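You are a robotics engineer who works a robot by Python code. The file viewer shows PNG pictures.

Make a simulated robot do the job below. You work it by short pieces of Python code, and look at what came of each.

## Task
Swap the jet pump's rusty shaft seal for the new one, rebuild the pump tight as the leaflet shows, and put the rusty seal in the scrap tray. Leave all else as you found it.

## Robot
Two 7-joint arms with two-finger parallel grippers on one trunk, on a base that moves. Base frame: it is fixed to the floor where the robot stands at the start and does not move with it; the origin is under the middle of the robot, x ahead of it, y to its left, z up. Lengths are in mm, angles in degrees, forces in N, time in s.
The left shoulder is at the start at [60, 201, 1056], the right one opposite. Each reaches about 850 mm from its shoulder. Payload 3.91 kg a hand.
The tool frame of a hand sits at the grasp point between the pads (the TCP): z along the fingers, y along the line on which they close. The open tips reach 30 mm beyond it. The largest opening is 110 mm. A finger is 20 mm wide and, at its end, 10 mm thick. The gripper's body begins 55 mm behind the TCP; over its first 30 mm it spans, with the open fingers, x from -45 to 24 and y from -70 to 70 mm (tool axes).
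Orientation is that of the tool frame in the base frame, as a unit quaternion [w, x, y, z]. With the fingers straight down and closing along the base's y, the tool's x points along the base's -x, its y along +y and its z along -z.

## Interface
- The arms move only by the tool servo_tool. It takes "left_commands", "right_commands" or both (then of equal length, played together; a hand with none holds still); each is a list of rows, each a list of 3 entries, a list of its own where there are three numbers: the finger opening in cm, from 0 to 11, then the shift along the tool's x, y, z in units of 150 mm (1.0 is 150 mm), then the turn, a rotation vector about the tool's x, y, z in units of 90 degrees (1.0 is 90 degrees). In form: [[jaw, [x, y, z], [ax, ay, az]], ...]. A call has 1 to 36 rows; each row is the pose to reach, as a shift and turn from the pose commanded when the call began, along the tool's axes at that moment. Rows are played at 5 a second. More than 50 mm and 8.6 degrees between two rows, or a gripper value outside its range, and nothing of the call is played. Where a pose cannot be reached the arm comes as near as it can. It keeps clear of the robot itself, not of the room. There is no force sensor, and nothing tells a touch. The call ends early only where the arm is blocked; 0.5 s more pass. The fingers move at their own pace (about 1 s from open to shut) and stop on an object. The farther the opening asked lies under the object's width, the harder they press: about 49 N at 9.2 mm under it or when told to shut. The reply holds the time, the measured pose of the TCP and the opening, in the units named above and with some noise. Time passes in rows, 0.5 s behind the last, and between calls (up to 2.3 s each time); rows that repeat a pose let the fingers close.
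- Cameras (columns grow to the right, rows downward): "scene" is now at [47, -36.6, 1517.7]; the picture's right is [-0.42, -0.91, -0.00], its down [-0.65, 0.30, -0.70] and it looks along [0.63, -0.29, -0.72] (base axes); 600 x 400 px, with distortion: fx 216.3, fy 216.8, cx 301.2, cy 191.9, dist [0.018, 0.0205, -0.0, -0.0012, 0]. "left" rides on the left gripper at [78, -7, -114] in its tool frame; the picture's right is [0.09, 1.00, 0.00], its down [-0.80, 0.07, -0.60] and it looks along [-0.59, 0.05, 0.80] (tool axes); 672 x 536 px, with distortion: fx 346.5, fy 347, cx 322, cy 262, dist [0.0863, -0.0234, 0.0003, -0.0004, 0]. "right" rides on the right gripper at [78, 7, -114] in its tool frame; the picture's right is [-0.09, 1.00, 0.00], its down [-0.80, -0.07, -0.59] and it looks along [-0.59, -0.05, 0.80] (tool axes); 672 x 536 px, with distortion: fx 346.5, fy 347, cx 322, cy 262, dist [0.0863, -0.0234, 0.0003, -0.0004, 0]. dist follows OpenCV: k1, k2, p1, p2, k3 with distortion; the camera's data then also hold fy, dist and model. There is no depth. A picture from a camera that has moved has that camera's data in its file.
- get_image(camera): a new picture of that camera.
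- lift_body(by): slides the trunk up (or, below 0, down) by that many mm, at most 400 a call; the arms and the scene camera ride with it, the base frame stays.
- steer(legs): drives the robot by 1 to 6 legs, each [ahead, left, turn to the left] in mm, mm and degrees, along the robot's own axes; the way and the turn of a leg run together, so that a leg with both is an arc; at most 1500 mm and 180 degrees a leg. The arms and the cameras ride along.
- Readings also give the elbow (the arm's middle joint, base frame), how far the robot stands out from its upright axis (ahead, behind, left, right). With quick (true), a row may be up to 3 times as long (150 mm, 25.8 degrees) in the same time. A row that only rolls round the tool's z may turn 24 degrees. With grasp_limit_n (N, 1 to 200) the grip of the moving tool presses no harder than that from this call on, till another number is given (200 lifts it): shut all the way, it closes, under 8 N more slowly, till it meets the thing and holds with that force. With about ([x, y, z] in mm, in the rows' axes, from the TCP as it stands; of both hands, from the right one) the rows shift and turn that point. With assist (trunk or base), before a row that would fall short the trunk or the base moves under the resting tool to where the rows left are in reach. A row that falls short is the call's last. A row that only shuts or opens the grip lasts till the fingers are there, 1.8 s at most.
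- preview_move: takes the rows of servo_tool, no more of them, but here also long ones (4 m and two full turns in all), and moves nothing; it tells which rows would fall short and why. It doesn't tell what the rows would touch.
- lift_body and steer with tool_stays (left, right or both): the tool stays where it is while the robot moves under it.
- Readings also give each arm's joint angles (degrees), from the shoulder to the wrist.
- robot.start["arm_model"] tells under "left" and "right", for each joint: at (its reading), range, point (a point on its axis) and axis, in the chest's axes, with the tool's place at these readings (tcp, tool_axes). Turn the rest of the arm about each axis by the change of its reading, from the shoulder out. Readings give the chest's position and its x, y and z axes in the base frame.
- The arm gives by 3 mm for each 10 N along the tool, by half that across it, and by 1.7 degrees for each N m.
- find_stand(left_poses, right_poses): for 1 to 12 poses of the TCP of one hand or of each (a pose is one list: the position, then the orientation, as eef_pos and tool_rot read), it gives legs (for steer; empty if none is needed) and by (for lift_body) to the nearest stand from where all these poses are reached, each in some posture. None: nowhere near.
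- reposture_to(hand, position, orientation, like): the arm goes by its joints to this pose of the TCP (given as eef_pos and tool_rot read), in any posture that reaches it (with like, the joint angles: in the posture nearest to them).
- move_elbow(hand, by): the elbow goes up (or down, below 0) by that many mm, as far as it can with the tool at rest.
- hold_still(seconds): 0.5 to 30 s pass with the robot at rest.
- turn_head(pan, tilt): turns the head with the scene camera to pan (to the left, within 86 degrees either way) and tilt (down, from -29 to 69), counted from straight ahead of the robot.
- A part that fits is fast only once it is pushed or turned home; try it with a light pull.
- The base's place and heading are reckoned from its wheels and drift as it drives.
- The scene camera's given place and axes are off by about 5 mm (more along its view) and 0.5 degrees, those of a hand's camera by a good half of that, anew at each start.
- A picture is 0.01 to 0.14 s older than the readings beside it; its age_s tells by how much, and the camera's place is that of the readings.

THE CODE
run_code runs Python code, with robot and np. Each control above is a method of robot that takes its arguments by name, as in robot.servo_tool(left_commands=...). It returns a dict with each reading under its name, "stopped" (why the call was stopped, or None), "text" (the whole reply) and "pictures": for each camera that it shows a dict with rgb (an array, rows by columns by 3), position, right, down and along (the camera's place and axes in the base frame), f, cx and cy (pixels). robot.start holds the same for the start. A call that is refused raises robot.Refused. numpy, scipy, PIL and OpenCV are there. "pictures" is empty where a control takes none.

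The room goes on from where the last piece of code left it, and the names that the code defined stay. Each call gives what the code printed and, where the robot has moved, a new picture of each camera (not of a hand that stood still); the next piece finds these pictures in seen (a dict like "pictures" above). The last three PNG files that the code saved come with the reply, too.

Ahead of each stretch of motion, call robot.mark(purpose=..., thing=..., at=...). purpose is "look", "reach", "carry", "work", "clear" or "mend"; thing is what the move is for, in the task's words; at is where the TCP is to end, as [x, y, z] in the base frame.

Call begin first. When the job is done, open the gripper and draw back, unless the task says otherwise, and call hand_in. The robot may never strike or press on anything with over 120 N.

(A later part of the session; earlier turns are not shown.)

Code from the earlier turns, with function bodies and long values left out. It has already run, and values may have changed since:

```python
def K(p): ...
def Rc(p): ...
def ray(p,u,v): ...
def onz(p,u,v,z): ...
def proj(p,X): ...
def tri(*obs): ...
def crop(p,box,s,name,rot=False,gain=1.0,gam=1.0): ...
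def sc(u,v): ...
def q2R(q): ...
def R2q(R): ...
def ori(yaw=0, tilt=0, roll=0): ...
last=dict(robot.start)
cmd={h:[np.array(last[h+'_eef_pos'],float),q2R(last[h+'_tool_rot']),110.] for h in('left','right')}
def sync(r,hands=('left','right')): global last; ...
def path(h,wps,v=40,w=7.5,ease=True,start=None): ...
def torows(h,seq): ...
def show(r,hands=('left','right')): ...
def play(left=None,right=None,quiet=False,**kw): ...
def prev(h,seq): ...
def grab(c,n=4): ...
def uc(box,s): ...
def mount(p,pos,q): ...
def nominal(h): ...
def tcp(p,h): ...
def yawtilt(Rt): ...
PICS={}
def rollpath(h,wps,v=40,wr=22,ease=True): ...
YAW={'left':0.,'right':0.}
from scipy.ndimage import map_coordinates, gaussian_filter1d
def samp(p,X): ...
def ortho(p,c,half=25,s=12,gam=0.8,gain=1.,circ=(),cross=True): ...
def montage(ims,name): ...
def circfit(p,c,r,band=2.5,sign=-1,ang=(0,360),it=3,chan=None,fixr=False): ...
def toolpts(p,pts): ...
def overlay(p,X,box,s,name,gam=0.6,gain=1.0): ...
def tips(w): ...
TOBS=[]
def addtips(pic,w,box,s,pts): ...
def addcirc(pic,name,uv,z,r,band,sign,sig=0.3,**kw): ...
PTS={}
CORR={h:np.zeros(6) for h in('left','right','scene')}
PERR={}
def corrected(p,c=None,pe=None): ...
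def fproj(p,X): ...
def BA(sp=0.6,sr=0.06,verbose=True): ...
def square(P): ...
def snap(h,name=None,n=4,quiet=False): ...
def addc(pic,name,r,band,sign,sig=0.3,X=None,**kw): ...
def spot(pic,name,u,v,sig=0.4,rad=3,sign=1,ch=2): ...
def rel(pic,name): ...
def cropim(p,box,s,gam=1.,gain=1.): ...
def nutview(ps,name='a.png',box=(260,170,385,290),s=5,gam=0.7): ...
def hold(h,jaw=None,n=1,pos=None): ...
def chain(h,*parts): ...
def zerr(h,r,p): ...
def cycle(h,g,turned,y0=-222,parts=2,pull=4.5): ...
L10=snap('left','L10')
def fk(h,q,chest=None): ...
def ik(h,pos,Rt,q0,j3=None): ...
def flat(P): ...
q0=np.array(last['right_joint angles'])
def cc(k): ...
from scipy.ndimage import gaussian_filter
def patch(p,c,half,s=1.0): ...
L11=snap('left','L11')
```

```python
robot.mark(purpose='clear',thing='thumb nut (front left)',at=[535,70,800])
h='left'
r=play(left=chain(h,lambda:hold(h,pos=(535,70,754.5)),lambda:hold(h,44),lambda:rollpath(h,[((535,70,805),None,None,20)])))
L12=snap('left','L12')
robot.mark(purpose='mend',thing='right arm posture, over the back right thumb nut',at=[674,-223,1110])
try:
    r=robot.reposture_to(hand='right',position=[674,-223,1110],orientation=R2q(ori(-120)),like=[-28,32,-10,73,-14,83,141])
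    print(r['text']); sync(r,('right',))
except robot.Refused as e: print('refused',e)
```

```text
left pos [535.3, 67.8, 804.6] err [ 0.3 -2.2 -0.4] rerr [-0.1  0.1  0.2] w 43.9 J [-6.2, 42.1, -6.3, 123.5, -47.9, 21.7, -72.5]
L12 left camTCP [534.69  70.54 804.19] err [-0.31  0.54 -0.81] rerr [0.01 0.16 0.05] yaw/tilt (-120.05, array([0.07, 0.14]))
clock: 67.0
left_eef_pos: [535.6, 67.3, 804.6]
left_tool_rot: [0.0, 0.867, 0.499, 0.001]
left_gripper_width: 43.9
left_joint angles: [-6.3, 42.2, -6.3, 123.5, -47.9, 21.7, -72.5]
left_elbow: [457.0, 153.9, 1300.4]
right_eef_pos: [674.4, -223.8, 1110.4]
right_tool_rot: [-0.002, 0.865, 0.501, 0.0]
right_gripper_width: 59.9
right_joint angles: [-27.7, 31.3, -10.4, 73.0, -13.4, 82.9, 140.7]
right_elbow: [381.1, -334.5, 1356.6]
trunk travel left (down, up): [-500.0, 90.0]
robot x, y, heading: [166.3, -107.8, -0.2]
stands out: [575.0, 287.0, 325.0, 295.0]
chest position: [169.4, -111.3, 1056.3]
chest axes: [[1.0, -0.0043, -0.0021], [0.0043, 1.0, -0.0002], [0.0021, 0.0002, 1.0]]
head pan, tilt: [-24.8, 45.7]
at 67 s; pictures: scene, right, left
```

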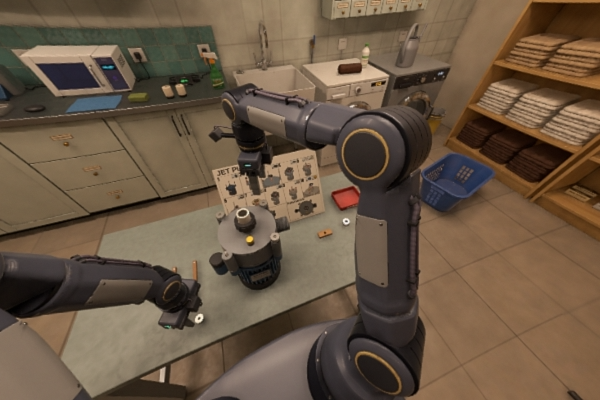

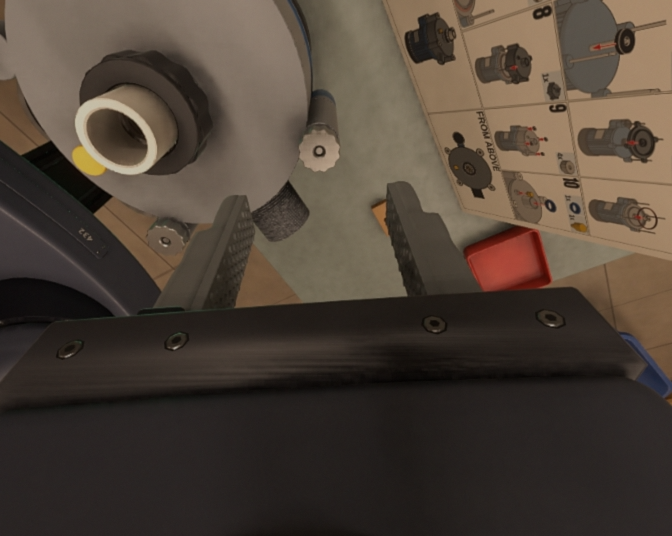

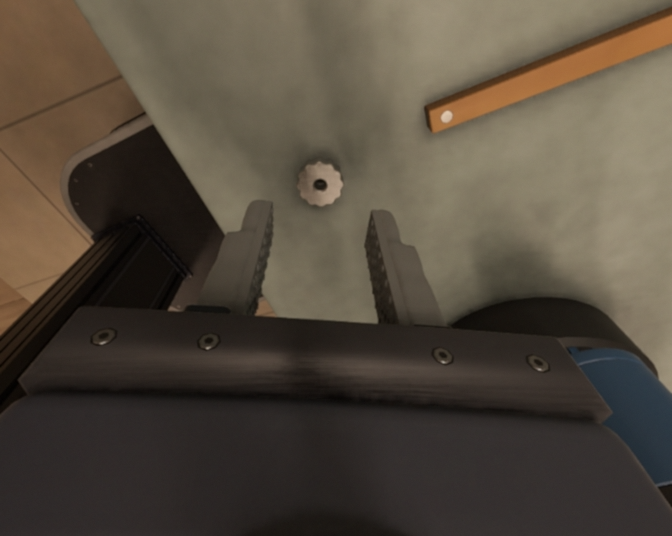

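```python
cmd['right'][0]=np.array([674.,-223,1110]);cmd['right'][1]=ori(-120);YAW['right']=-120
R3=snap('right','R3')
ims=[addc('R3','BR',3.9,2,1),addc('R3','FR',3.6,2,1,0.6),addc('R3','tail',16.5,2.5,-1)]
spot('L11','rod1n',483,152,rad=9);spot('L12','rod1n',446,117,rad=8)
PTS['n1']=onz(corrected(L12),320,184,733.5); ims.append(addc('L12','n1',3.8,1.5,1)); 
PTS['n1']=onz(corrected(L11),320,233,733.5); ims.append(addc('L11','n1',3.8,1.5,1))
BA(sp=1.0,sr=0.1,verbose=False); print(CORR,PTS['BR'],PTS['n1'],rel('R3','BR'))
d=rel('R3','BR')
robot.mark(purpose='reach',thing='thumb nut (back right)',at=[674,-223,1027])
r=play(right=rollpath('right',[(cmd['right'][0]+[d[0],d[1],d[2]+50],-150,44,20)],wr=8))
R4=snap('right','R4')
ims+=[addc('R4','BR',3.9,2,1),addc('R4','tail',16.5,2.5,-1)]
montage(ims,'a.png')
```

```text
R3 right camTCP [ 674.85 -224.43 1109.46] err [ 0.85 -1.43 -0.54] rerr [ 0.25 -0.02 -0.01] yaw/tilt (-119.99, array([-0.23,  0.11]))
R3 BR [ 674.82 -225.   1003.6 ] 3.81 0.1
R3 FR [ 544.61 -214.79 1003.61] 3.44 0.1
R3 tail [ 614.18 -154.28 1058.04] 16.5 0.07
L11 rod1n 482.4 151.01
L12 rod1n 446.98 116.76
L12 n1 [535.59  71.49 733.5 ] 3.56 0.25
L11 n1 [538.35  70.55 733.5 ] 3.5 0.18
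{'left': array([ 0.96771828, -3.27364933, -1.89296518,  0.32338774,  0.03052065,
       -0.16597119]), 'right': array([ 1.37472102,  1.4017932 ,  4.88462504, -0.11791127,  0.22053522,
        0.16455021]), 'scene': array([-0.80139504,  4.02374598,  1.61963892, -0.24468327, -0.15956174,
        0.4356734 ])} [ 673.89333013 -223.65149781 1003.37074543] [535.89503174  70.20478504 732.04681896] [  -0.37344878   -0.62646998 -106.23541992]
right pos [671.8, -224.4, 1052.7] err [-1.8 -0.8 -1.1] rerr [0.1 0.3 0.1] w 44.0 J [-30.5, 33.4, -17.3, 80.9, -10.2, 72.4, 168.8]
R4 right camTCP [ 672.04 -224.43 1053.64] err [-1.59 -0.81 -0.12] rerr [0.09 0.2  0.09] yaw/tilt (-150.09, array([0.13, 0.17]))
R4 BR [ 672.79 -224.57 1003.37] 3.61 0.11
R4 tail [ 611.72 -153.7  1057.94] 16.65 0.04
at 69 s; pictures: scene, right, a.png
```

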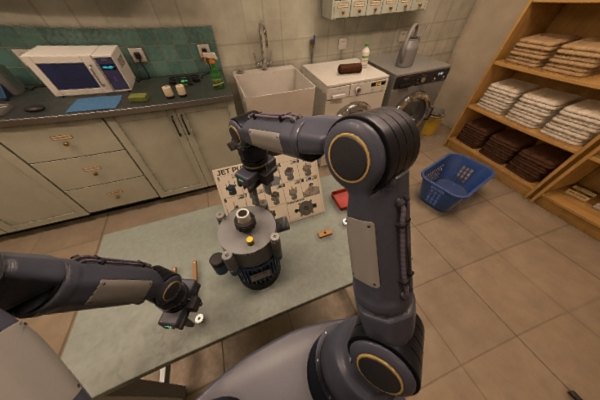

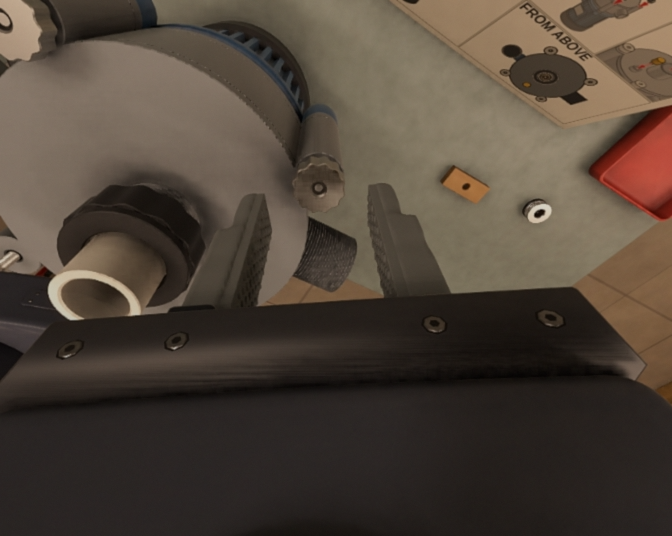

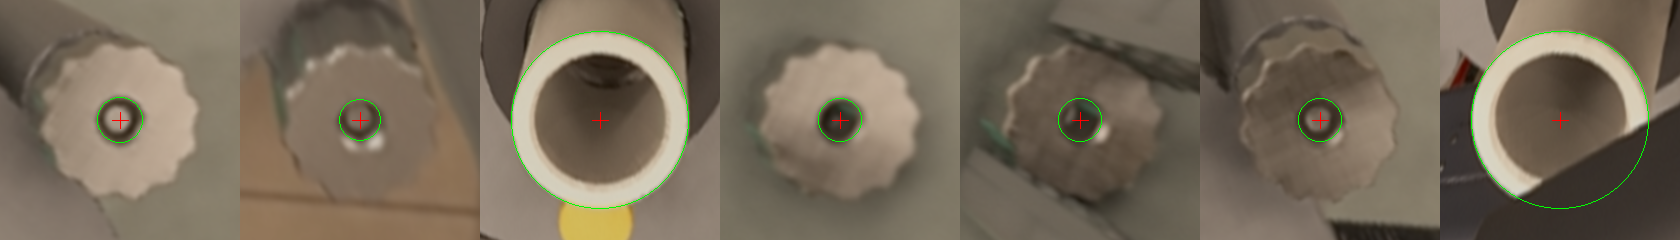

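```python
spot('R4','block',466,186.5,sign=-1,ch=0,rad=4,sig=0.6)
BA(sp=1.0,sr=0.1,verbose=False); d=rel('R4','BR'); print(d,CORR['right'])
h='right'; gR=cmd[h][0]+[d[0],d[1],d[2]+22.5]
r=play(right=chain(h,lambda:rollpath(h,[(gR,-151,38,12)],ease=False),lambda:hold(h,0)))
R5=snap(h,'R5')
robot.mark(purpose='work',thing='thumb nut (back right)',at=gR.tolist())
seq=rollpath(h,[(gR+[0,0,1.0],214,None)],wr=22)
prev(h,seq)
r=play(right=seq)
R6=snap(h,'R6')
nutview([R5,R6],box=(260,150,385,270))
```

```text
R4 block 465.49 186.17
[  0.92795224  -0.0516898  -49.86443903] [ 1.403422    1.38505463  4.81037294 -0.12405606  0.20603622  0.18498929]
right pos [675.4, -223.1, 1025.0] err [ 0.8  0.6 -1.4] rerr [ 0.2  0.1 -0.2] w 25.2 J [-29.6, 35.5, -17.7, 83.2, -9.8, 68.0, 169.3]
R5 right camTCP [ 674.63 -224.75 1024.97] err [ 0.08 -1.07 -1.43] rerr [ 0.25  0.05 -0.23] yaw/tilt (-150.77, array([-0.08,  0.24]))
right hand would fall short: row 9, 10, 11, 12, 13, 14, 15 (row 9: joint 6, 7 at its end (1 is at the shoulder); short by 1.0 mm and 120.0 degrees; another posture of the arm reaches the last pose; with assist the robot looks for a place from which the rows are in reach)
right pos [673.9, -223.2, 1025.8] err [-0.7  0.5 -1.6] rerr [ 0.1 -0.3  0. ] w 24.0 J [13.9, 45.1, 53.3, 83.0, -51.5, 85.1, -167.4]
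R6 right camTCP [ 673.9  -223.57 1025.95] err [-0.66  0.11 -1.45] rerr [-0.03 -0.33  0.01] yaw/tilt (-146.01, array([-0.26, -0.21]))
at 75 s; pictures: scene, right, a.png
```

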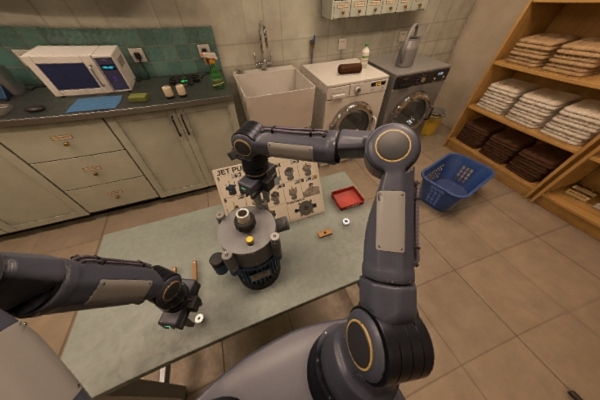

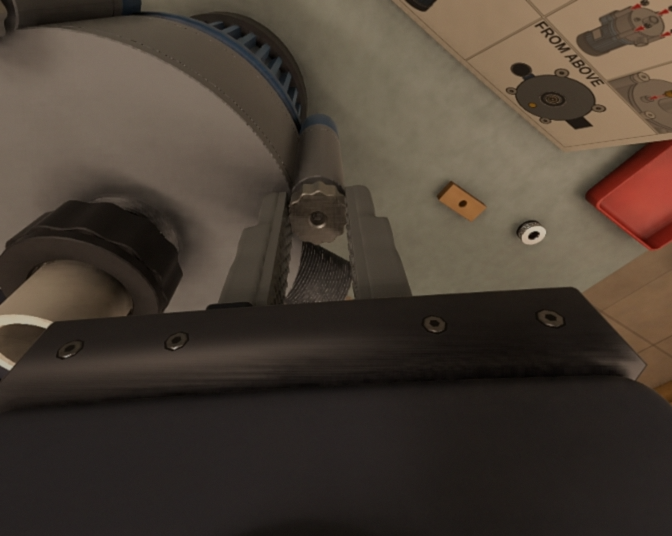

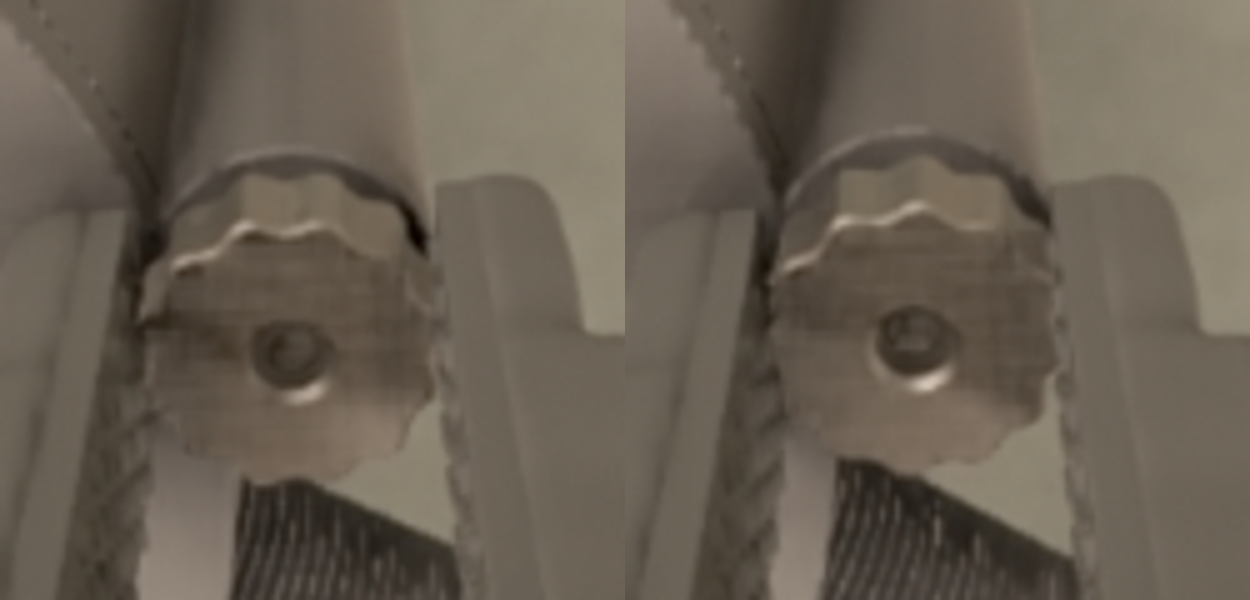

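```python
def regrip(h,g,z,y0,op=38):
    return chain(h,lambda:hold(h,pos=g+[0,0,z]),lambda:hold(h,op),lambda:rollpath(h,[(None,y0,None)],wr=23),lambda:hold(h,0))
def stroke(h,g,z0,z1,y0,y1,pull=0):
    """regrip at height z0 and yaw y0, then turn to y1"""
    seq=chain(h,lambda:regrip(h,g,z0,y0),lambda:rollpath(h,[(g+[0,0,z1+pull],y1,None)],wr=22))
    # split between the grip and the turn so that no call ends in mid-turn
    k=[i for i in range(1,len(seq)) if seq[i][2]==0 and seq[i-1][2]>0][0]+1
    r=play(**{h:seq[:k]},quiet=True)
    if r['stopped']: return r,None,None
    w0=r[h+'_gripper_width']; j0=r[h+'_joint angles'][6]
    r=play(**{h:seq[k:]},quiet=True); p=snap(h,'tmp',quiet=True); ez=zerr(h,r,p)
    print('stroke',y0,y1,'w',w0,r[h+'_gripper_width'],'J7',j0,r[h+'_joint angles'][6],r[h+'_eef_pos'],p['tcp'].round(1),'ez',round(ez,1),'yawerr',(cmd[h][1].inv()*p['Rt']).as_rotvec(degrees=True).round(1),r['stopped'])
    return r,p,ez
h='right'
r,p1,ez=stroke(h,gR,1.0,2.0,-146,214)
r,p2,ez=stroke(h,gR,2.0,3.0,-146,217,pull=5.5)
ps=[p1,p2]
if ez<-3.0:
    r,p3,ez=stroke(h,gR,3.0,3.2,127,187,pull=5.5); ps.append(p3)
nutview(ps,box=(260,150,385,270))
```

```text
stroke -146 214 w 23.8 24.3 J7 164.9 -167.1 [673.8, -222.9, 1029.8] [ 673.7 -223.4 1029.3] ez 1.2 yawerr [-0.1  0.1 -0.2] None
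stroke -146 217 w 24.3 24.3 J7 164.3 -170.3 [673.4, -224.2, 1034.9] [ 674.  -224.7 1034.9] ez -0.0 yawerr [ 0.1 -0.2 -0.2] None
at 94 s; pictures: scene, right, a.png
```

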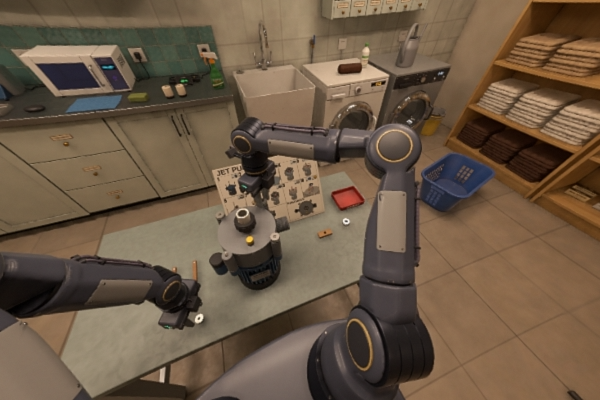

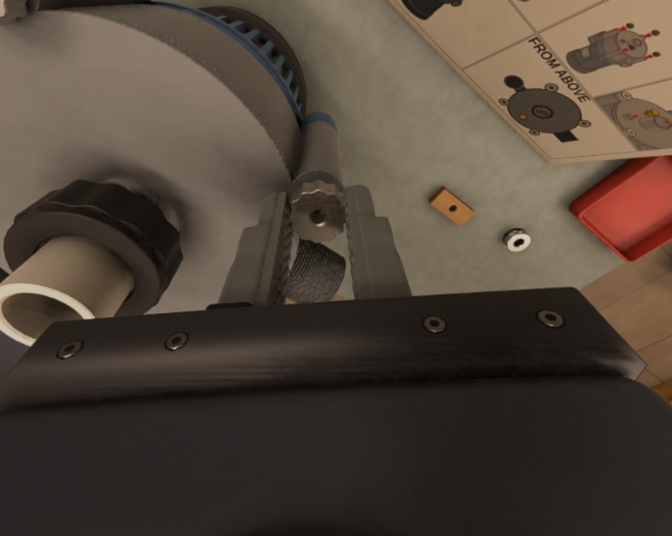

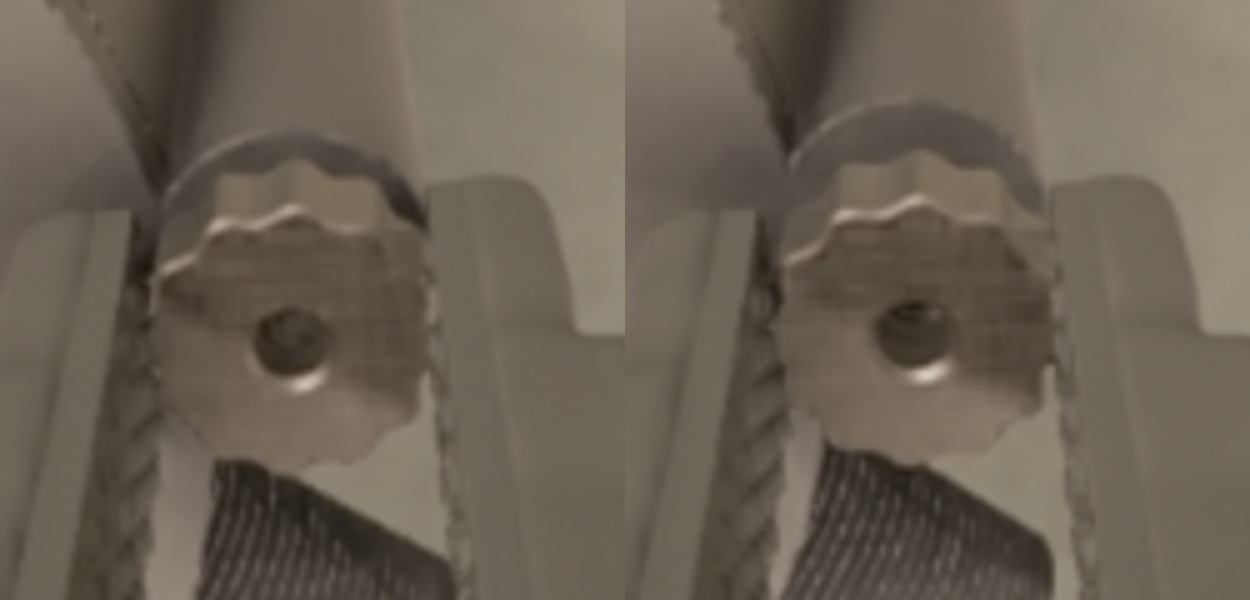

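```python
for yaw in(-190,-200,-210):
    print(yaw,ik('left',np.array([683,-92,1027]),ori(yaw),[-10,30,30,80,-30,74,yaw+45],33)[0].round())
def smooth(seq,n=1):
    P=np.array([s[0] for s in seq])
    for k in range(n): P[1:-1]=(P[:-2]+2*P[1:-1]+P[2:])/4
    return [(p,s[1],s[2]) for p,s in zip(P,seq)]
def spread(h,wps,yaw,jaw=None,v=40,wr=8,first=0,lastn=0,sm=1,minrows=0):
    """position path through wps; the yaw (and jaw) change evenly over it, except in the first and last few rows"""
    y0=YAW[h]; j0=cmd[h][2]; jaw=j0 if jaw is None else jaw; k=1.
    while True:
        s=rollpath(h,[(w[0],None,None,(w[1] if len(w)>1 else v)*k) for w in wps]); n=len(s)-first-lastn
        if n>=max(1,abs(yaw-y0)/wr) and len(s)>=minrows: break
        k*=0.95
    YAW[h]=yaw; f=np.clip((np.arange(len(s))+1-first)/n,0,1)
    s=[(q[0],ori(y0+(yaw-y0)*a),j0+(jaw-j0)*a) for q,a in zip(s,f)]
    if sm and len(s)>first+lastn+3: s=s[:first]+smooth(s[first:len(s)-lastn],sm)+s[len(s)-lastn:]
    return s
robot.mark(purpose='carry',thing='thumb nut (back right)',at=[520,-380,755])
sr=spread('right',[(gR+[0,0,28],12),((650,-320,1055),),((545,-380,990),),((520,-380,790),),((520,-380,762),18)],110,first=2,lastn=1)
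sl=spread('left',[((545,75,900),),((590,60,1050),),((675,-70,1075),),((683.4,-91.8,1053),20)],-200,minrows=len(sr))
print(len(sr),len(sl))
r=play(left=sl,right=sr)
L13=snap('left','L13');R7=snap('right','R7')
```

```text
-190 [  -8.   47.   33.   74.  -41.   80. -142.]
-200 [  -8.   47.   33.   74.  -41.   80. -152.]
-210 [  -8.   47.   33.   74.  -41.   80. -162.]
17 17
left pos [684.0, -94.0, 1052.1] err [ 0.6 -2.2 -0.9] rerr [ 0.1 -0.   0.3] w 43.9 J [-11.8, 44.7, 28.7, 71.4, -36.5, 82.6, -155.3]
right pos [519.6, -381.6, 763.3] err [-0.4 -1.6  1.3] rerr [-0.1 -0.3  0. ] w 24.3 J [32.0, 44.9, 16.5, 123.0, -80.5, 30.5, -54.1]
L13 left camTCP [ 684.73  -92.49 1052.11] err [ 1.33 -0.69 -0.89] rerr [ 0.07 -0.01  0.08] yaw/tilt (159.92, array([0.01, 0.07]))
R7 right camTCP [ 518.83 -381.97  763.3 ] err [-1.17 -1.97  1.3 ] rerr [-0.11 -0.38  0.19] yaw/tilt (109.81, array([-0.23,  0.32]))
at 99 s; pictures: scene, right, left
```

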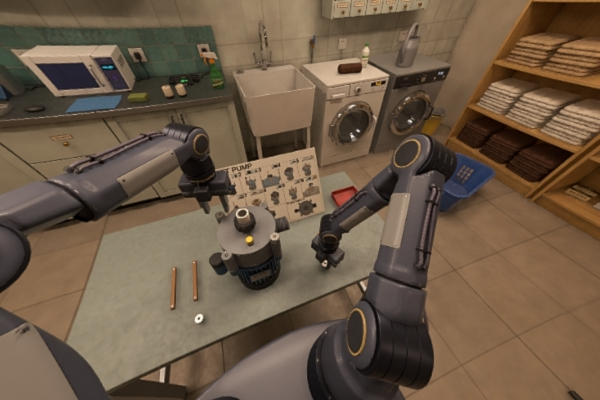

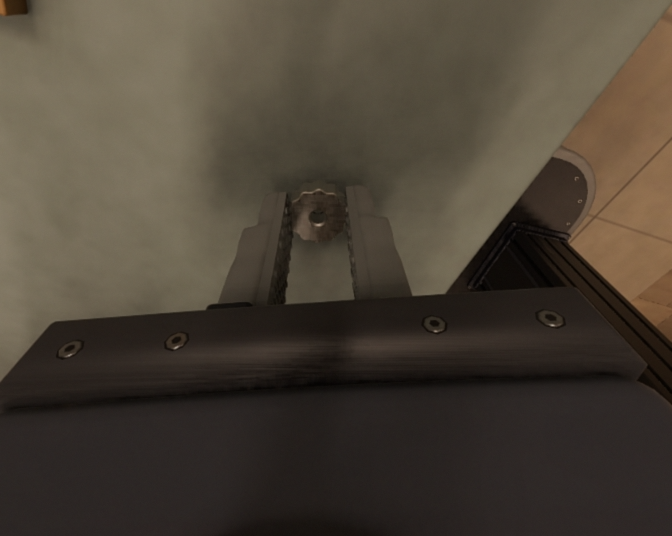

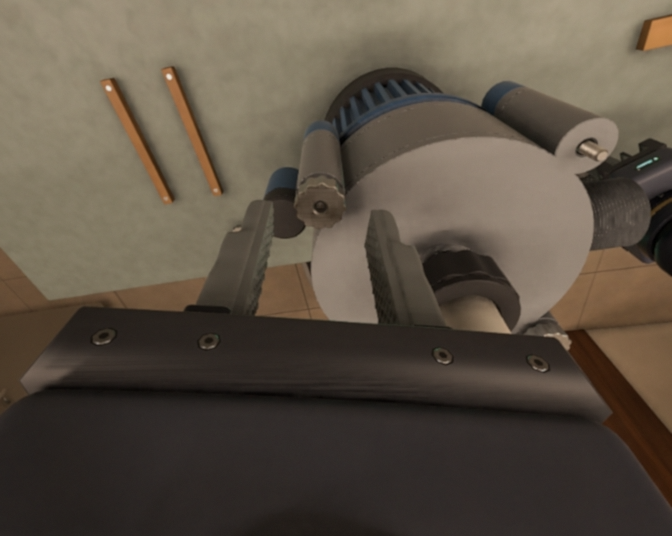

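```python
def lobes(p,c):
    th=np.radians(np.arange(0,360,1.)); X=np.array(c)+np.stack([np.cos(th),np.sin(th),0*th],1)*12.9
    v=samp(p,X).mean(-1); X2=np.array(c)+np.stack([np.cos(th),np.sin(th),0*th],1)*11; X3=np.array(c)+np.stack([np.cos(th),np.sin(th),0*th],1)*15
    sg=np.tanh((gaussian_filter1d(samp(p,X2).mean(-1)-samp(p,X3).mean(-1),8,mode='wrap'))/10)
    v=(v-gaussian_filter1d(v,10,mode='wrap'))*sg; z=(v*np.exp(12j*th)).mean(); return (np.degrees(np.angle(z))/12)%30,abs(z)
print('check',lobes(cc('L2'),PTS['FL']),lobes(cc('L1'),PTS['FL']),(-205)%30,'BR',lobes(cc('R2'),PTS['BR']),(-151)%30)
print('BL',lobes(cc('L2'),PTS['BL']),'FR',lobes(cc('L1'),PTS['FR']),lobes(cc('L3'),PTS['FR']))
ims=[addc('L13','BL',12.9,1.5,0,0.6)]
for k,u,v in(('rod1n',216,190),('rod2n',167,199),('rod1f',169,75),('rod2f',109,87)): spot('L13',k,u,v)
BA(sp=1.0,sr=0.1,verbose=False); d=rel('L13','BL'); print(d)
montage(ims+[cropim(L13,(545,105,635,185),8,0.8)],'a.png')
```

```text
check (np.float64(10.651669412042814), np.float64(15.777668736927156)) (np.float64(10.370404315778597), np.float64(13.07374925815211)) 5 BR (np.float64(10.829126689229815), np.float64(13.561934156176136)) 29
BL (np.float64(10.468426399638828), np.float64(8.413885204483826)) FR (np.float64(10.93817866312157), np.float64(15.740936596034775)) (np.float64(11.261382533913723), np.float64(8.149732390188982))
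L13 BL [ 683.25  -92.06 1003.44] 12.75 0.46
L13 rod1n 215.19 189.75
L13 rod2n 165.41 198.05
L13 rod1f 168.58 76.3
L13 rod2f 108.08 87.77
[ -1.42453972   0.41795233 -48.57970987]
at 99 s; pictures: a.png
```

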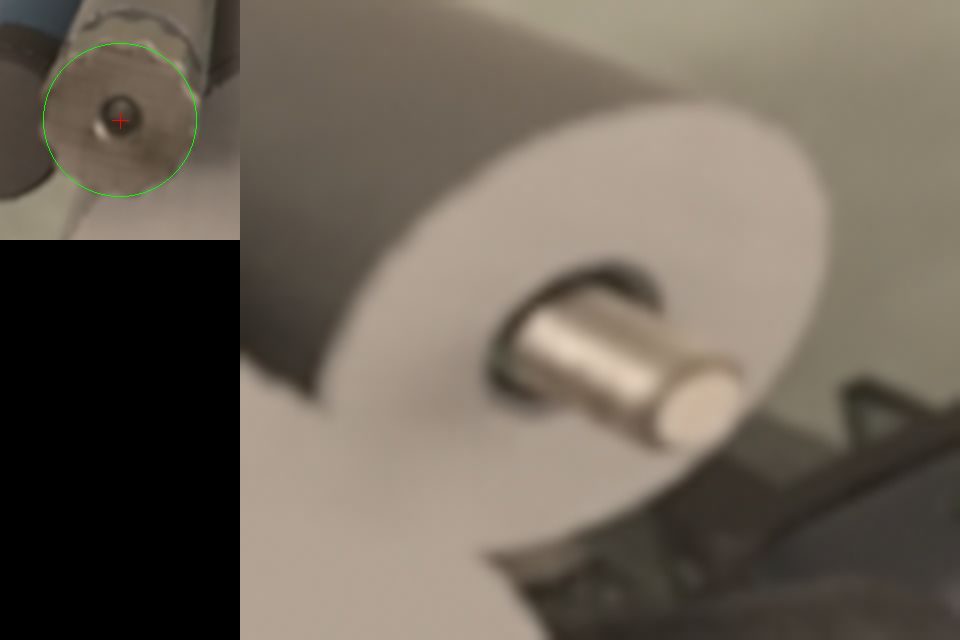

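```python
gBL=cmd['left'][0]+[d[0],d[1],d[2]+22.5]
robot.mark(purpose='reach',thing='thumb nut (back left)',at=gBL.tolist())
sl=chain('left',lambda:rollpath('left',[(gBL,-209,38,10)],ease=False,wr=6),lambda:hold('left',0))
sr=rollpath('right',[((520,-380,753.5),None,None,4)],ease=False)
r=play(left=sl,right=sr)
R8=snap('right','R8');L14=snap('left','L14')
```

```text
left pos [683.2, -93.1, 1026.5] err [ 1.2 -1.7 -0.4] rerr [ 0.1 -0.   0.1] w 23.8 J [-9.8, 46.1, 29.8, 74.5, -38.4, 79.2, -162.7]
right pos [519.0, -380.4, 754.9] err [-1.  -0.4  1.4] rerr [-0.  -0.4  0. ] w 24.3 J [31.6, 46.3, 15.7, 122.5, -82.2, 29.9, -52.6]
R8 right camTCP [ 518.86 -381.19  755.65] err [-1.14 -1.19  2.15] rerr [-0.1  -0.34  0.02] yaw/tilt (109.98, array([-0.21,  0.28]))
L14 left camTCP [ 683.87  -92.31 1025.98] err [ 1.89 -0.93 -0.94] rerr [-0.01  0.02  0.14] yaw/tilt (150.86, array([ 0.01, -0.02]))
at 100 s; pictures: scene, right, left
```

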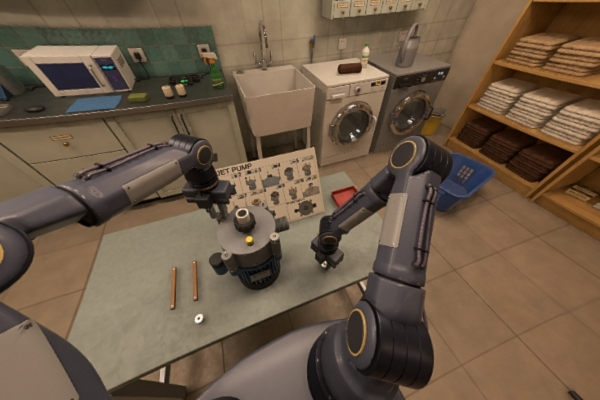

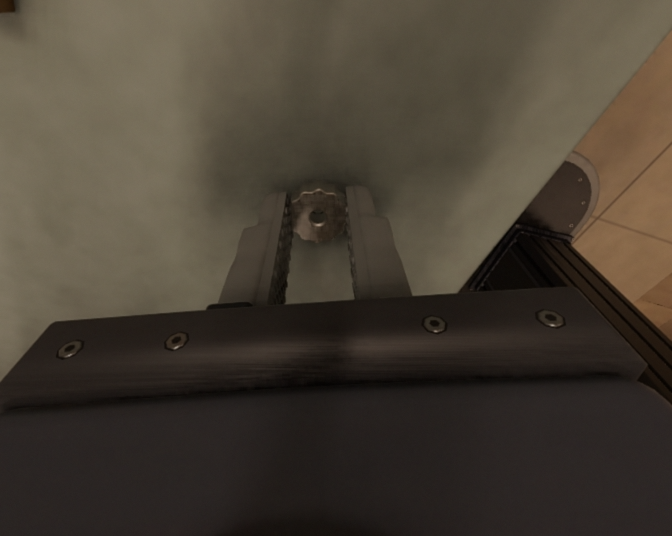

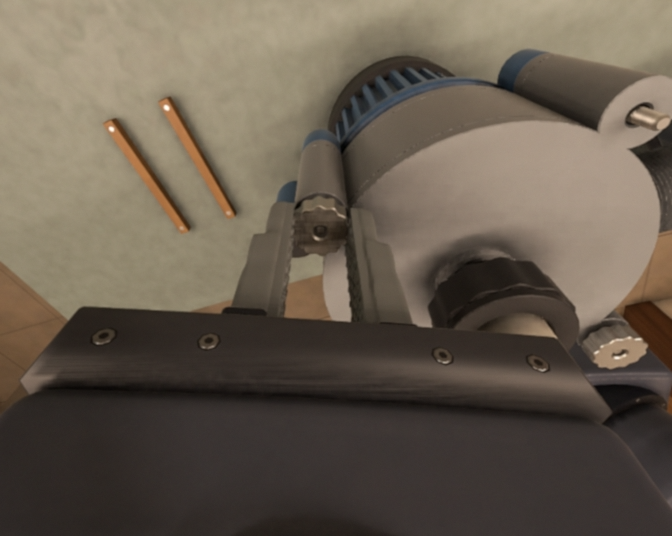

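```python
robot.mark(purpose='clear',thing='thumb nut (back right)',at=[520,-380,805])
h='right'
r=play(right=chain(h,lambda:hold(h,pos=(520,-380,754.8)),lambda:hold(h,44),lambda:rollpath(h,[((520,-380,805),None,None,20)])),quiet=True)
R9=snap('right','R9')
robot.mark(purpose='work',thing='thumb nut (back left)',at=gBL.tolist())
gBL=gBL+[0.6,-0.4,0]
sl=rollpath('left',[(gBL+[0,0,1.0],151,None)],wr=22)
sr=spread('right',[((520,-380,1000),),((525,-375,1065),)],-30,minrows=len(sl))
r=play(left=sl,right=sr)
p0=snap('left','tmp'); R10=snap('right','R10')
h='left'
r,p1,ez=stroke(h,gBL,1.0,2.0,-209,151)
r,p2,ez=stroke(h,gBL,2.0,3.0,-209,155,pull=5.5)
ps=[p0,p1,p2]
nutview(ps)
```

```text
R9 right camTCP [ 520.56 -381.38  803.91] err [ 0.56 -1.38 -1.09] rerr [-0.02 -0.15  0.06] yaw/tilt (109.94, array([-0.07,  0.14]))
left pos [683.5, -92.6, 1027.0] err [ 0.9 -0.8 -0.9] rerr [ 0.1  0.1 -0.1] w 23.8 J [-53.5, 52.0, -49.1, 74.3, 18.2, 72.8, 161.1]
right pos [525.5, -375.7, 1064.0] err [ 0.5 -0.7 -1. ] rerr [-0.1  0.  -0.1] w 43.9 J [20.2, 1.1, 23.5, 110.6, -21.7, 70.6, 40.6]
tmp left camTCP [ 684.04  -92.72 1027.  ] err [ 1.46 -0.94 -0.92] rerr [ 0.11  0.21 -0.2 ] yaw/tilt (151.2, array([ 0.24, -0.01]))
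R10 right camTCP [ 525.06 -377.46 1063.61] err [ 0.06 -2.46 -1.39] rerr [-0.09 -0.02 -0.  ] yaw/tilt (-30.0, array([0.06, 0.07]))
stroke -209 151 w 23.8 23.8 J7 -162.7 161.1 [683.5, -92.8, 1028.3] [ 682.2  -91.8 1028.2] ez -0.6 yawerr [ 0.   0.  -0.3] None
stroke -209 155 w 23.8 23.8 J7 -163.0 164.7 [682.7, -91.4, 1031.3] [ 684.3  -92.2 1030.5] ez -4.4 yawerr [-0.   0.  -0.1] None
at 126 s; pictures: scene, right, left, a.png
```

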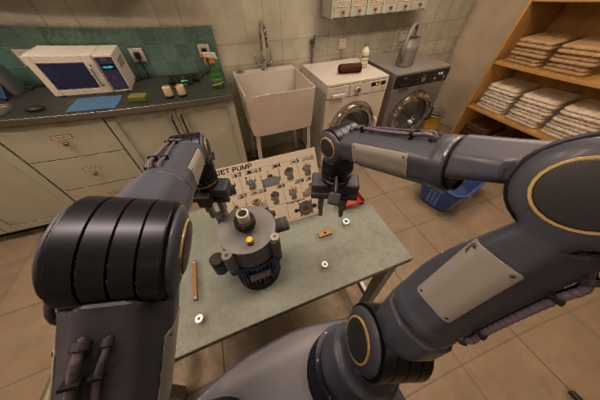

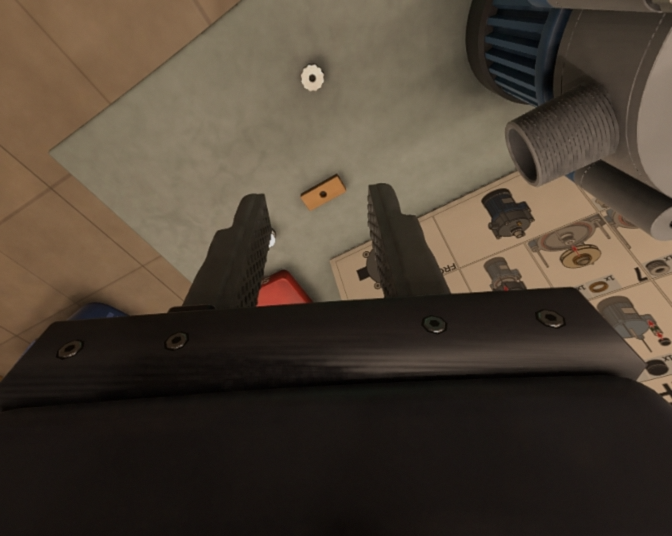

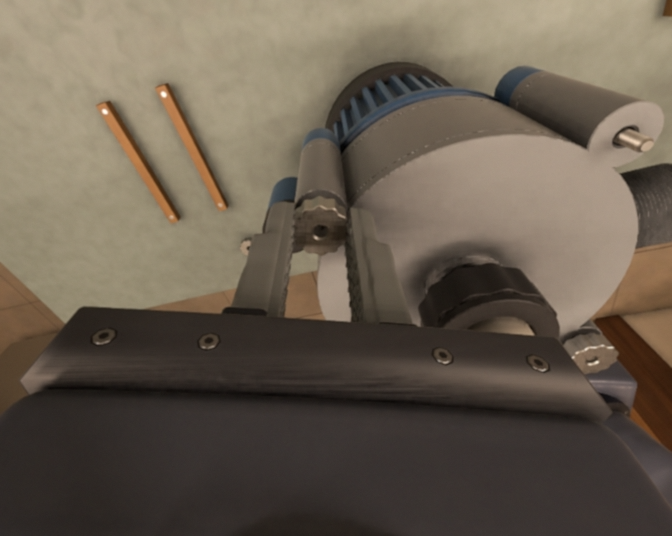

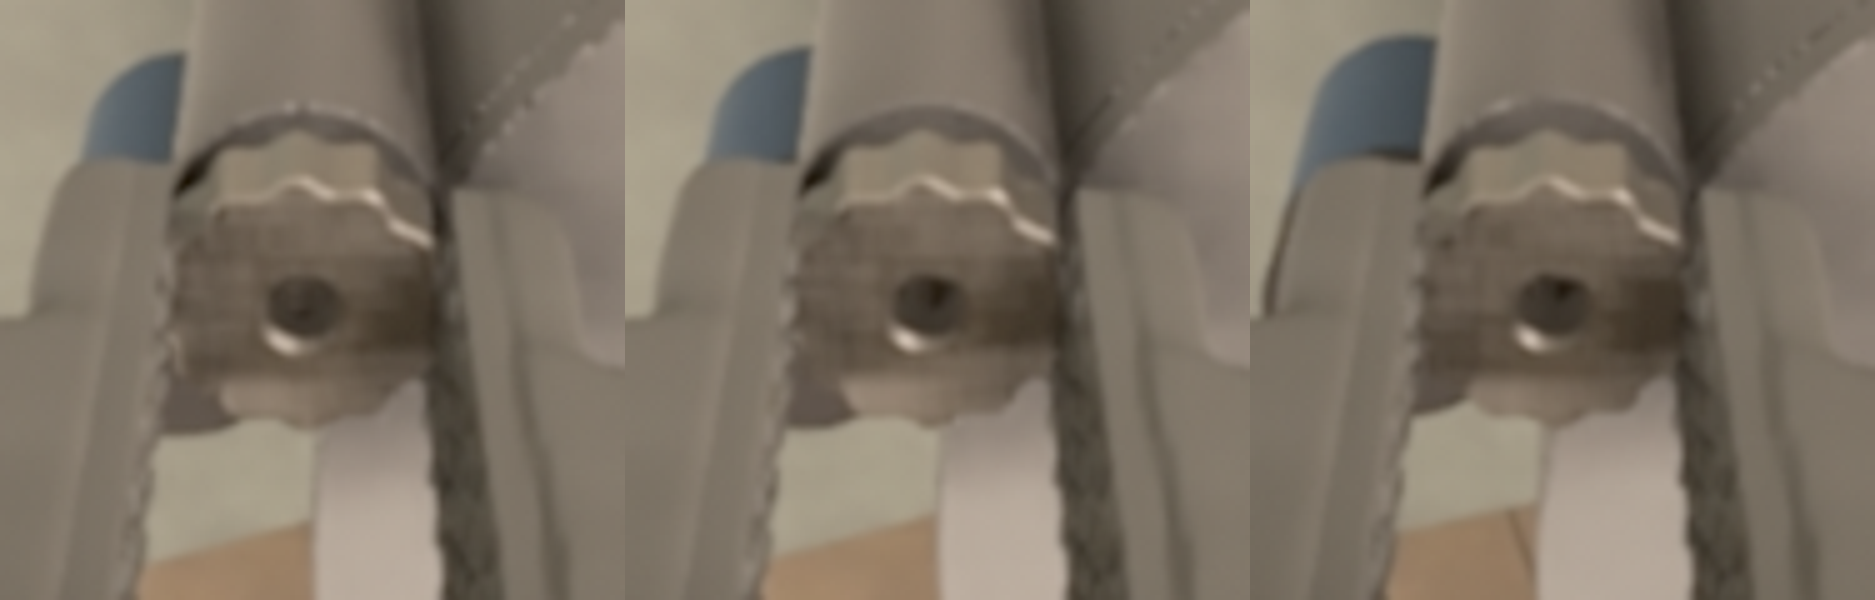

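```python
h='left'
r=play(left=rollpath(h,[(None,161.5,None)],wr=7)); p=snap(h,'tmp'); print(zerr(h,r,p))
q=np.array(last['right_joint angles'])
for yaw,j3 in((-30,20),(-100,0),(-130,-20),(200,40)):
    q_,e=ik('right',np.array([542.6,-213,1027]),ori(yaw),[0,20,j3,100,-10,70,10-yaw],j3); print(yaw,q_.round(),round(e,2))
```

```text
left pos [684.6, -92.8, 1035.3] err [ 2.  -1.  -0.1] rerr [-0.1  0.1  0.1] w 23.8 J [-55.2, 53.2, -53.3, 73.4, 21.5, 74.8, 169.4]
tmp left camTCP [ 685.21  -92.8  1036.14] err [ 2.63 -1.02  0.72] rerr [-0.06  0.12 -0.14] yaw/tilt (161.64, array([ 0.09, -0.1 ]))
0.16097687565138585
-30 [-10.  19.  20. 110. -26.  65.  73.] 0.0
-100 [-26.  18.   0. 110. -20.  63. 137.] 0.0
-130 [-43.  19. -20. 110. -14.  61. 161.] 0.0
200 [   6.   22.   40.  110.  -33.   69. -151.] 0.0
at 127 s; pictures: scene, left
```

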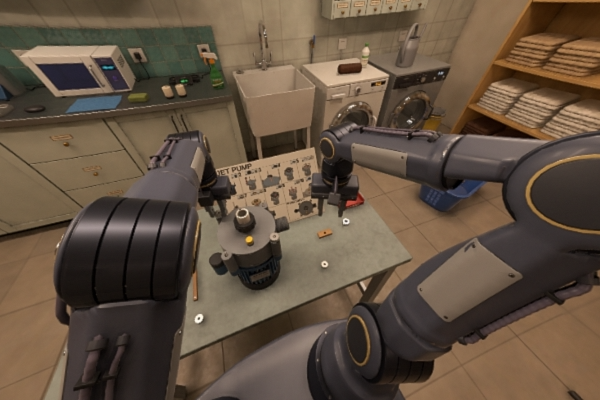

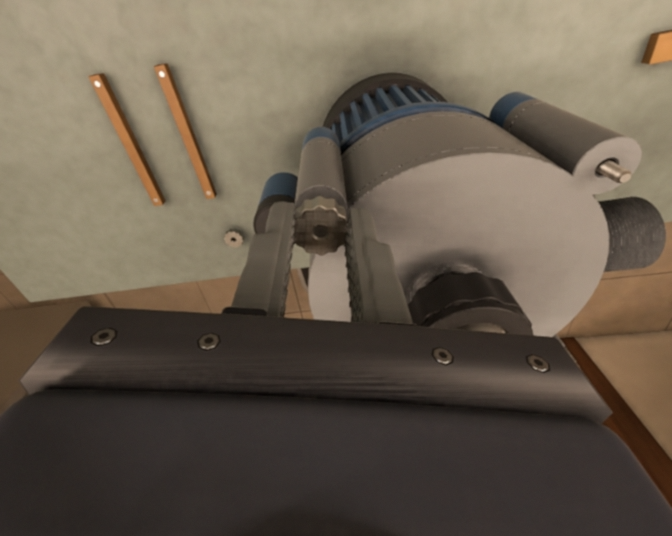

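```python
robot.mark(purpose='carry',thing='thumb nut (back left)',at=[540,140,755])
sl=spread('left',[(gBL+[0,0,28],12),((655,20,1055),),((560,130,990),),((540,140,790),),((540,140,762),18)],45,first=2,lastn=1)
sr=chain('right',lambda:hold('right',n=2),lambda:spread('right',[((540,-235,1065),18),((542.6,-213.2,1053),10)],-135,minrows=len(sl)-2))
print(len(sl),len(sr))
r=play(left=sl,right=sr)
L15=snap('left','L15');R11=snap('right','R11')
ims=[addc('R11','FR',3.8,2,1),addc('R11','plug',9,2.5,-1,chan=(1,1,-2))]
montage(ims,'a.png')
```

```text
18 18
left pos [542.0, 139.7, 760.7] err [ 2.  -0.3 -1.3] rerr [0.1 0.  0.1] w 23.8 J [-6.5, 49.2, -24.8, 119.7, -6.3, 10.2, 41.7]
right pos [542.0, -213.3, 1051.5] err [-0.6 -0.1 -1.5] rerr [-0.2 -0.1 -0.2] w 43.9 J [-22.4, 15.8, 6.2, 107.4, -21.0, 68.2, 172.9]
L15 left camTCP [541.01 139.91 760.69] err [ 1.01 -0.09 -1.31] rerr [ 0.23  0.06 -0.05] yaw/tilt (45.05, array([ 0.12, -0.21]))
R11 right camTCP [ 544.09 -214.55 1052.68] err [ 1.49 -1.35 -0.32] rerr [-0.24 -0.15 -0.17] yaw/tilt (-134.83, array([ 0.06, -0.28]))
R11 FR [ 543.43 -215.33 1003.67] 3.61 0.19
R11 plug [ 558.92 -149.89 1011.7 ] 9.01 0.02
at 132 s; pictures: scene, right, left, a.png
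```

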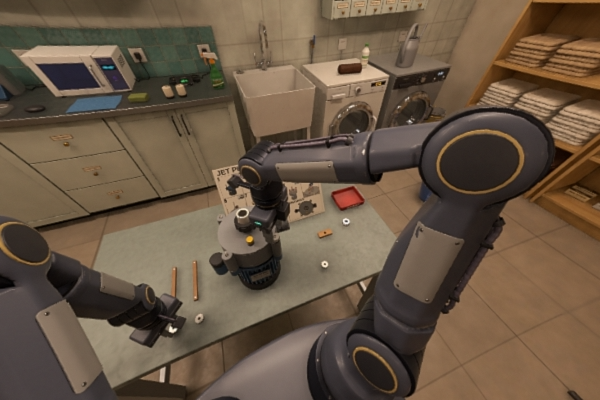

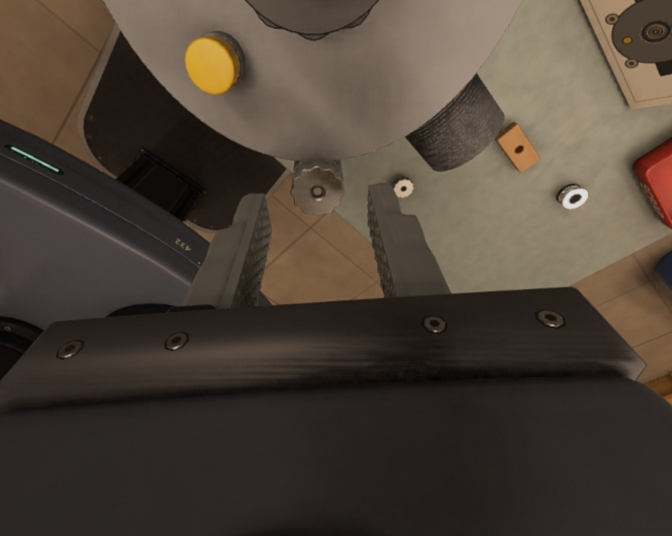

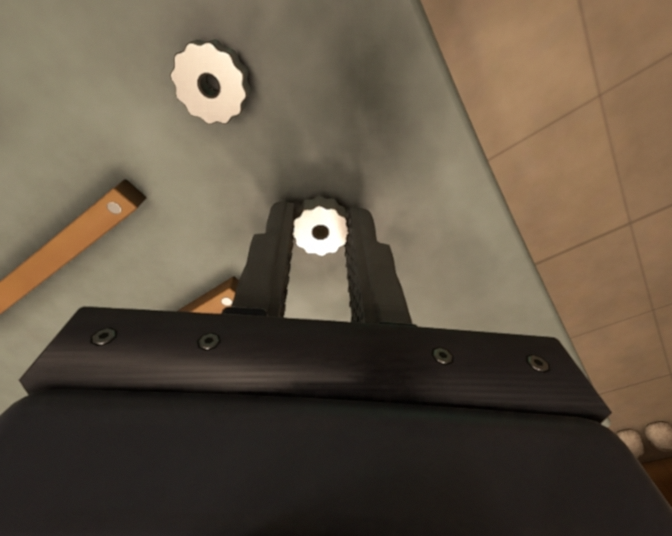

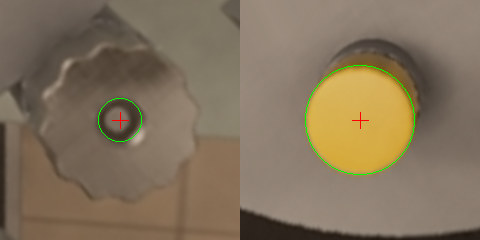

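```python
spot('R11','block',519,149,sign=-1,ch=0,rad=4,sig=0.6);spot('R10','block',323,194,sign=-1,ch=0,rad=4,sig=0.6)
spot('L15','rod1n',114,208,rad=9);addc('L15','n1',3.8,2,1)
BA(sp=1.0,sr=0.1,verbose=False); d=rel('R11','FR'); print(d,CORR['right'],PTS['block'],PTS['n1'])
gFR=cmd['right'][0]+[d[0],d[1],d[2]+22.5]
robot.mark(purpose='reach',thing='thumb nut (front right)',at=gFR.tolist())
sr=chain('right',lambda:rollpath('right',[(gFR,-130,38,10)],ease=False,wr=6),lambda:hold('right',0))
sl=rollpath('left',[((540,140,753.8),None,None,4)],ease=False)
r=play(left=sl,right=sr)
R12=snap('right','R12');L16=snap('left','L16')
```

```text
R11 block 518.69 148.8
R10 block 322.91 194.29
L15 rod1n 114.24 207.44
L15 n1 [535.36  69.87 731.82] 4.07 0.0
[ -0.39333931  -0.55184116 -48.35156021] [ 1.26475218  1.33153276  4.98012422 -0.1200394   0.2502771   0.18186962] [ 643.1110549  -451.98012212  728.55915235] [535.73743109  70.13861261 731.58258366]
left pos [541.1, 139.1, 756.3] err [ 1.1 -0.9  2.5] rerr [0.1 0.  0.1] w 23.8 J [-6.2, 50.3, -24.6, 119.4, -6.2, 9.4, 41.7]
right pos [541.6, -213.3, 1027.6] err [-0.6  0.5  0.5] rerr [0.1 0.2 0. ] w 25.3 J [-21.0, 17.5, 6.1, 110.3, -22.0, 63.4, 168.6]
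R12 right camTCP [ 542.3  -215.05 1027.46] err [ 0.1  -1.3   0.31] rerr [0.12 0.04 0.11] yaw/tilt (-130.11, array([-0.06,  0.11]))
L16 left camTCP [542.19 139.95 755.8 ] err [ 2.19 -0.05  2.  ] rerr [ 0.17 -0.02 -0.09] yaw/tilt (45.09, array([ 0.13, -0.11]))
at 133 s; pictures: scene, right, left
```

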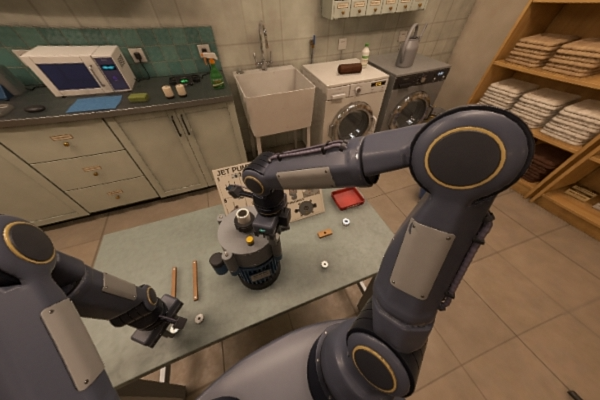

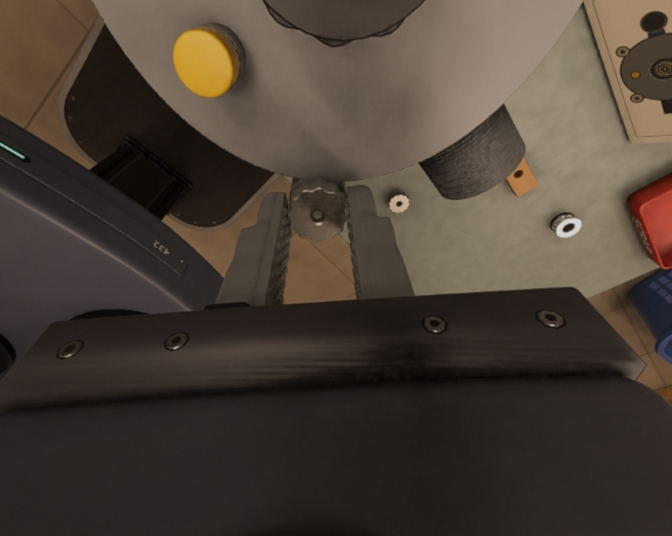

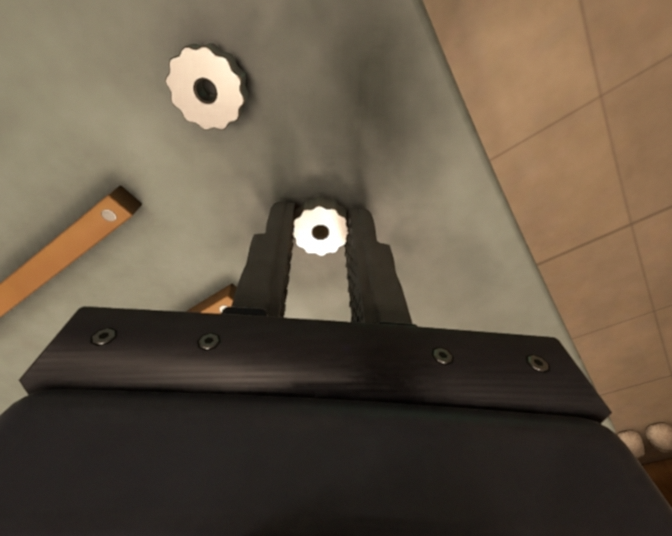

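```python
robot.mark(purpose='clear',thing='thumb nut (back left)',at=[540,140,805])
h='left'
r=play(left=chain(h,lambda:hold(h,pos=(540,140,755.3)),lambda:hold(h,44),lambda:rollpath(h,[((540,140,805),None,None,20)])),quiet=True)
L17=snap('left','L17')
robot.mark(purpose='work',thing='thumb nut (front right)',at=gFR.tolist())
sr=rollpath('right',[(gFR+[0,0,1.0],220,None)],wr=22)
sl=spread('left',[((560,120,1000),),((590,50,1120),)],-4,jaw=80,minrows=len(sr))
r=play(left=sl,right=sr)
p0=snap('right','tmp'); L18=snap('left','L18')
nutview([R12,p0],box=(260,150,385,270))
```

```text
L17 left camTCP [540.79 140.75 804.97] err [ 0.79  0.75 -0.03] rerr [-0.   0.1  0. ] yaw/tilt (45.0, array([-0.07, -0.07]))
left pos [593.1, 49.4, 1120.9] err [ 3.1 -0.6  0.9] rerr [ 0.2  0.1 -0.1] w 83.0 J [-32.8, 15.0, -16.3, 91.7, -15.0, 80.1, 16.5]
right pos [541.2, -213.6, 1028.2] err [-1.   0.2  0.1] rerr [-0.1  0.1 -0.1] w 23.7 J [24.1, 32.2, 66.4, 110.2, -45.3, 77.7, -159.3]
tmp right camTCP [ 542.77 -214.95 1027.56] err [ 0.57 -1.2  -0.59] rerr [-0.15  0.02 -0.12] yaw/tilt (-139.88, array([ 0.11, -0.1 ]))
L18 left camTCP [ 592.58   49.54 1119.55] err [ 2.58 -0.46 -0.45] rerr [ 0.26  0.09 -0.06] yaw/tilt (-3.94, array([-0.11, -0.26]))
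at 140 s; pictures: scene, right, left, a.png
```

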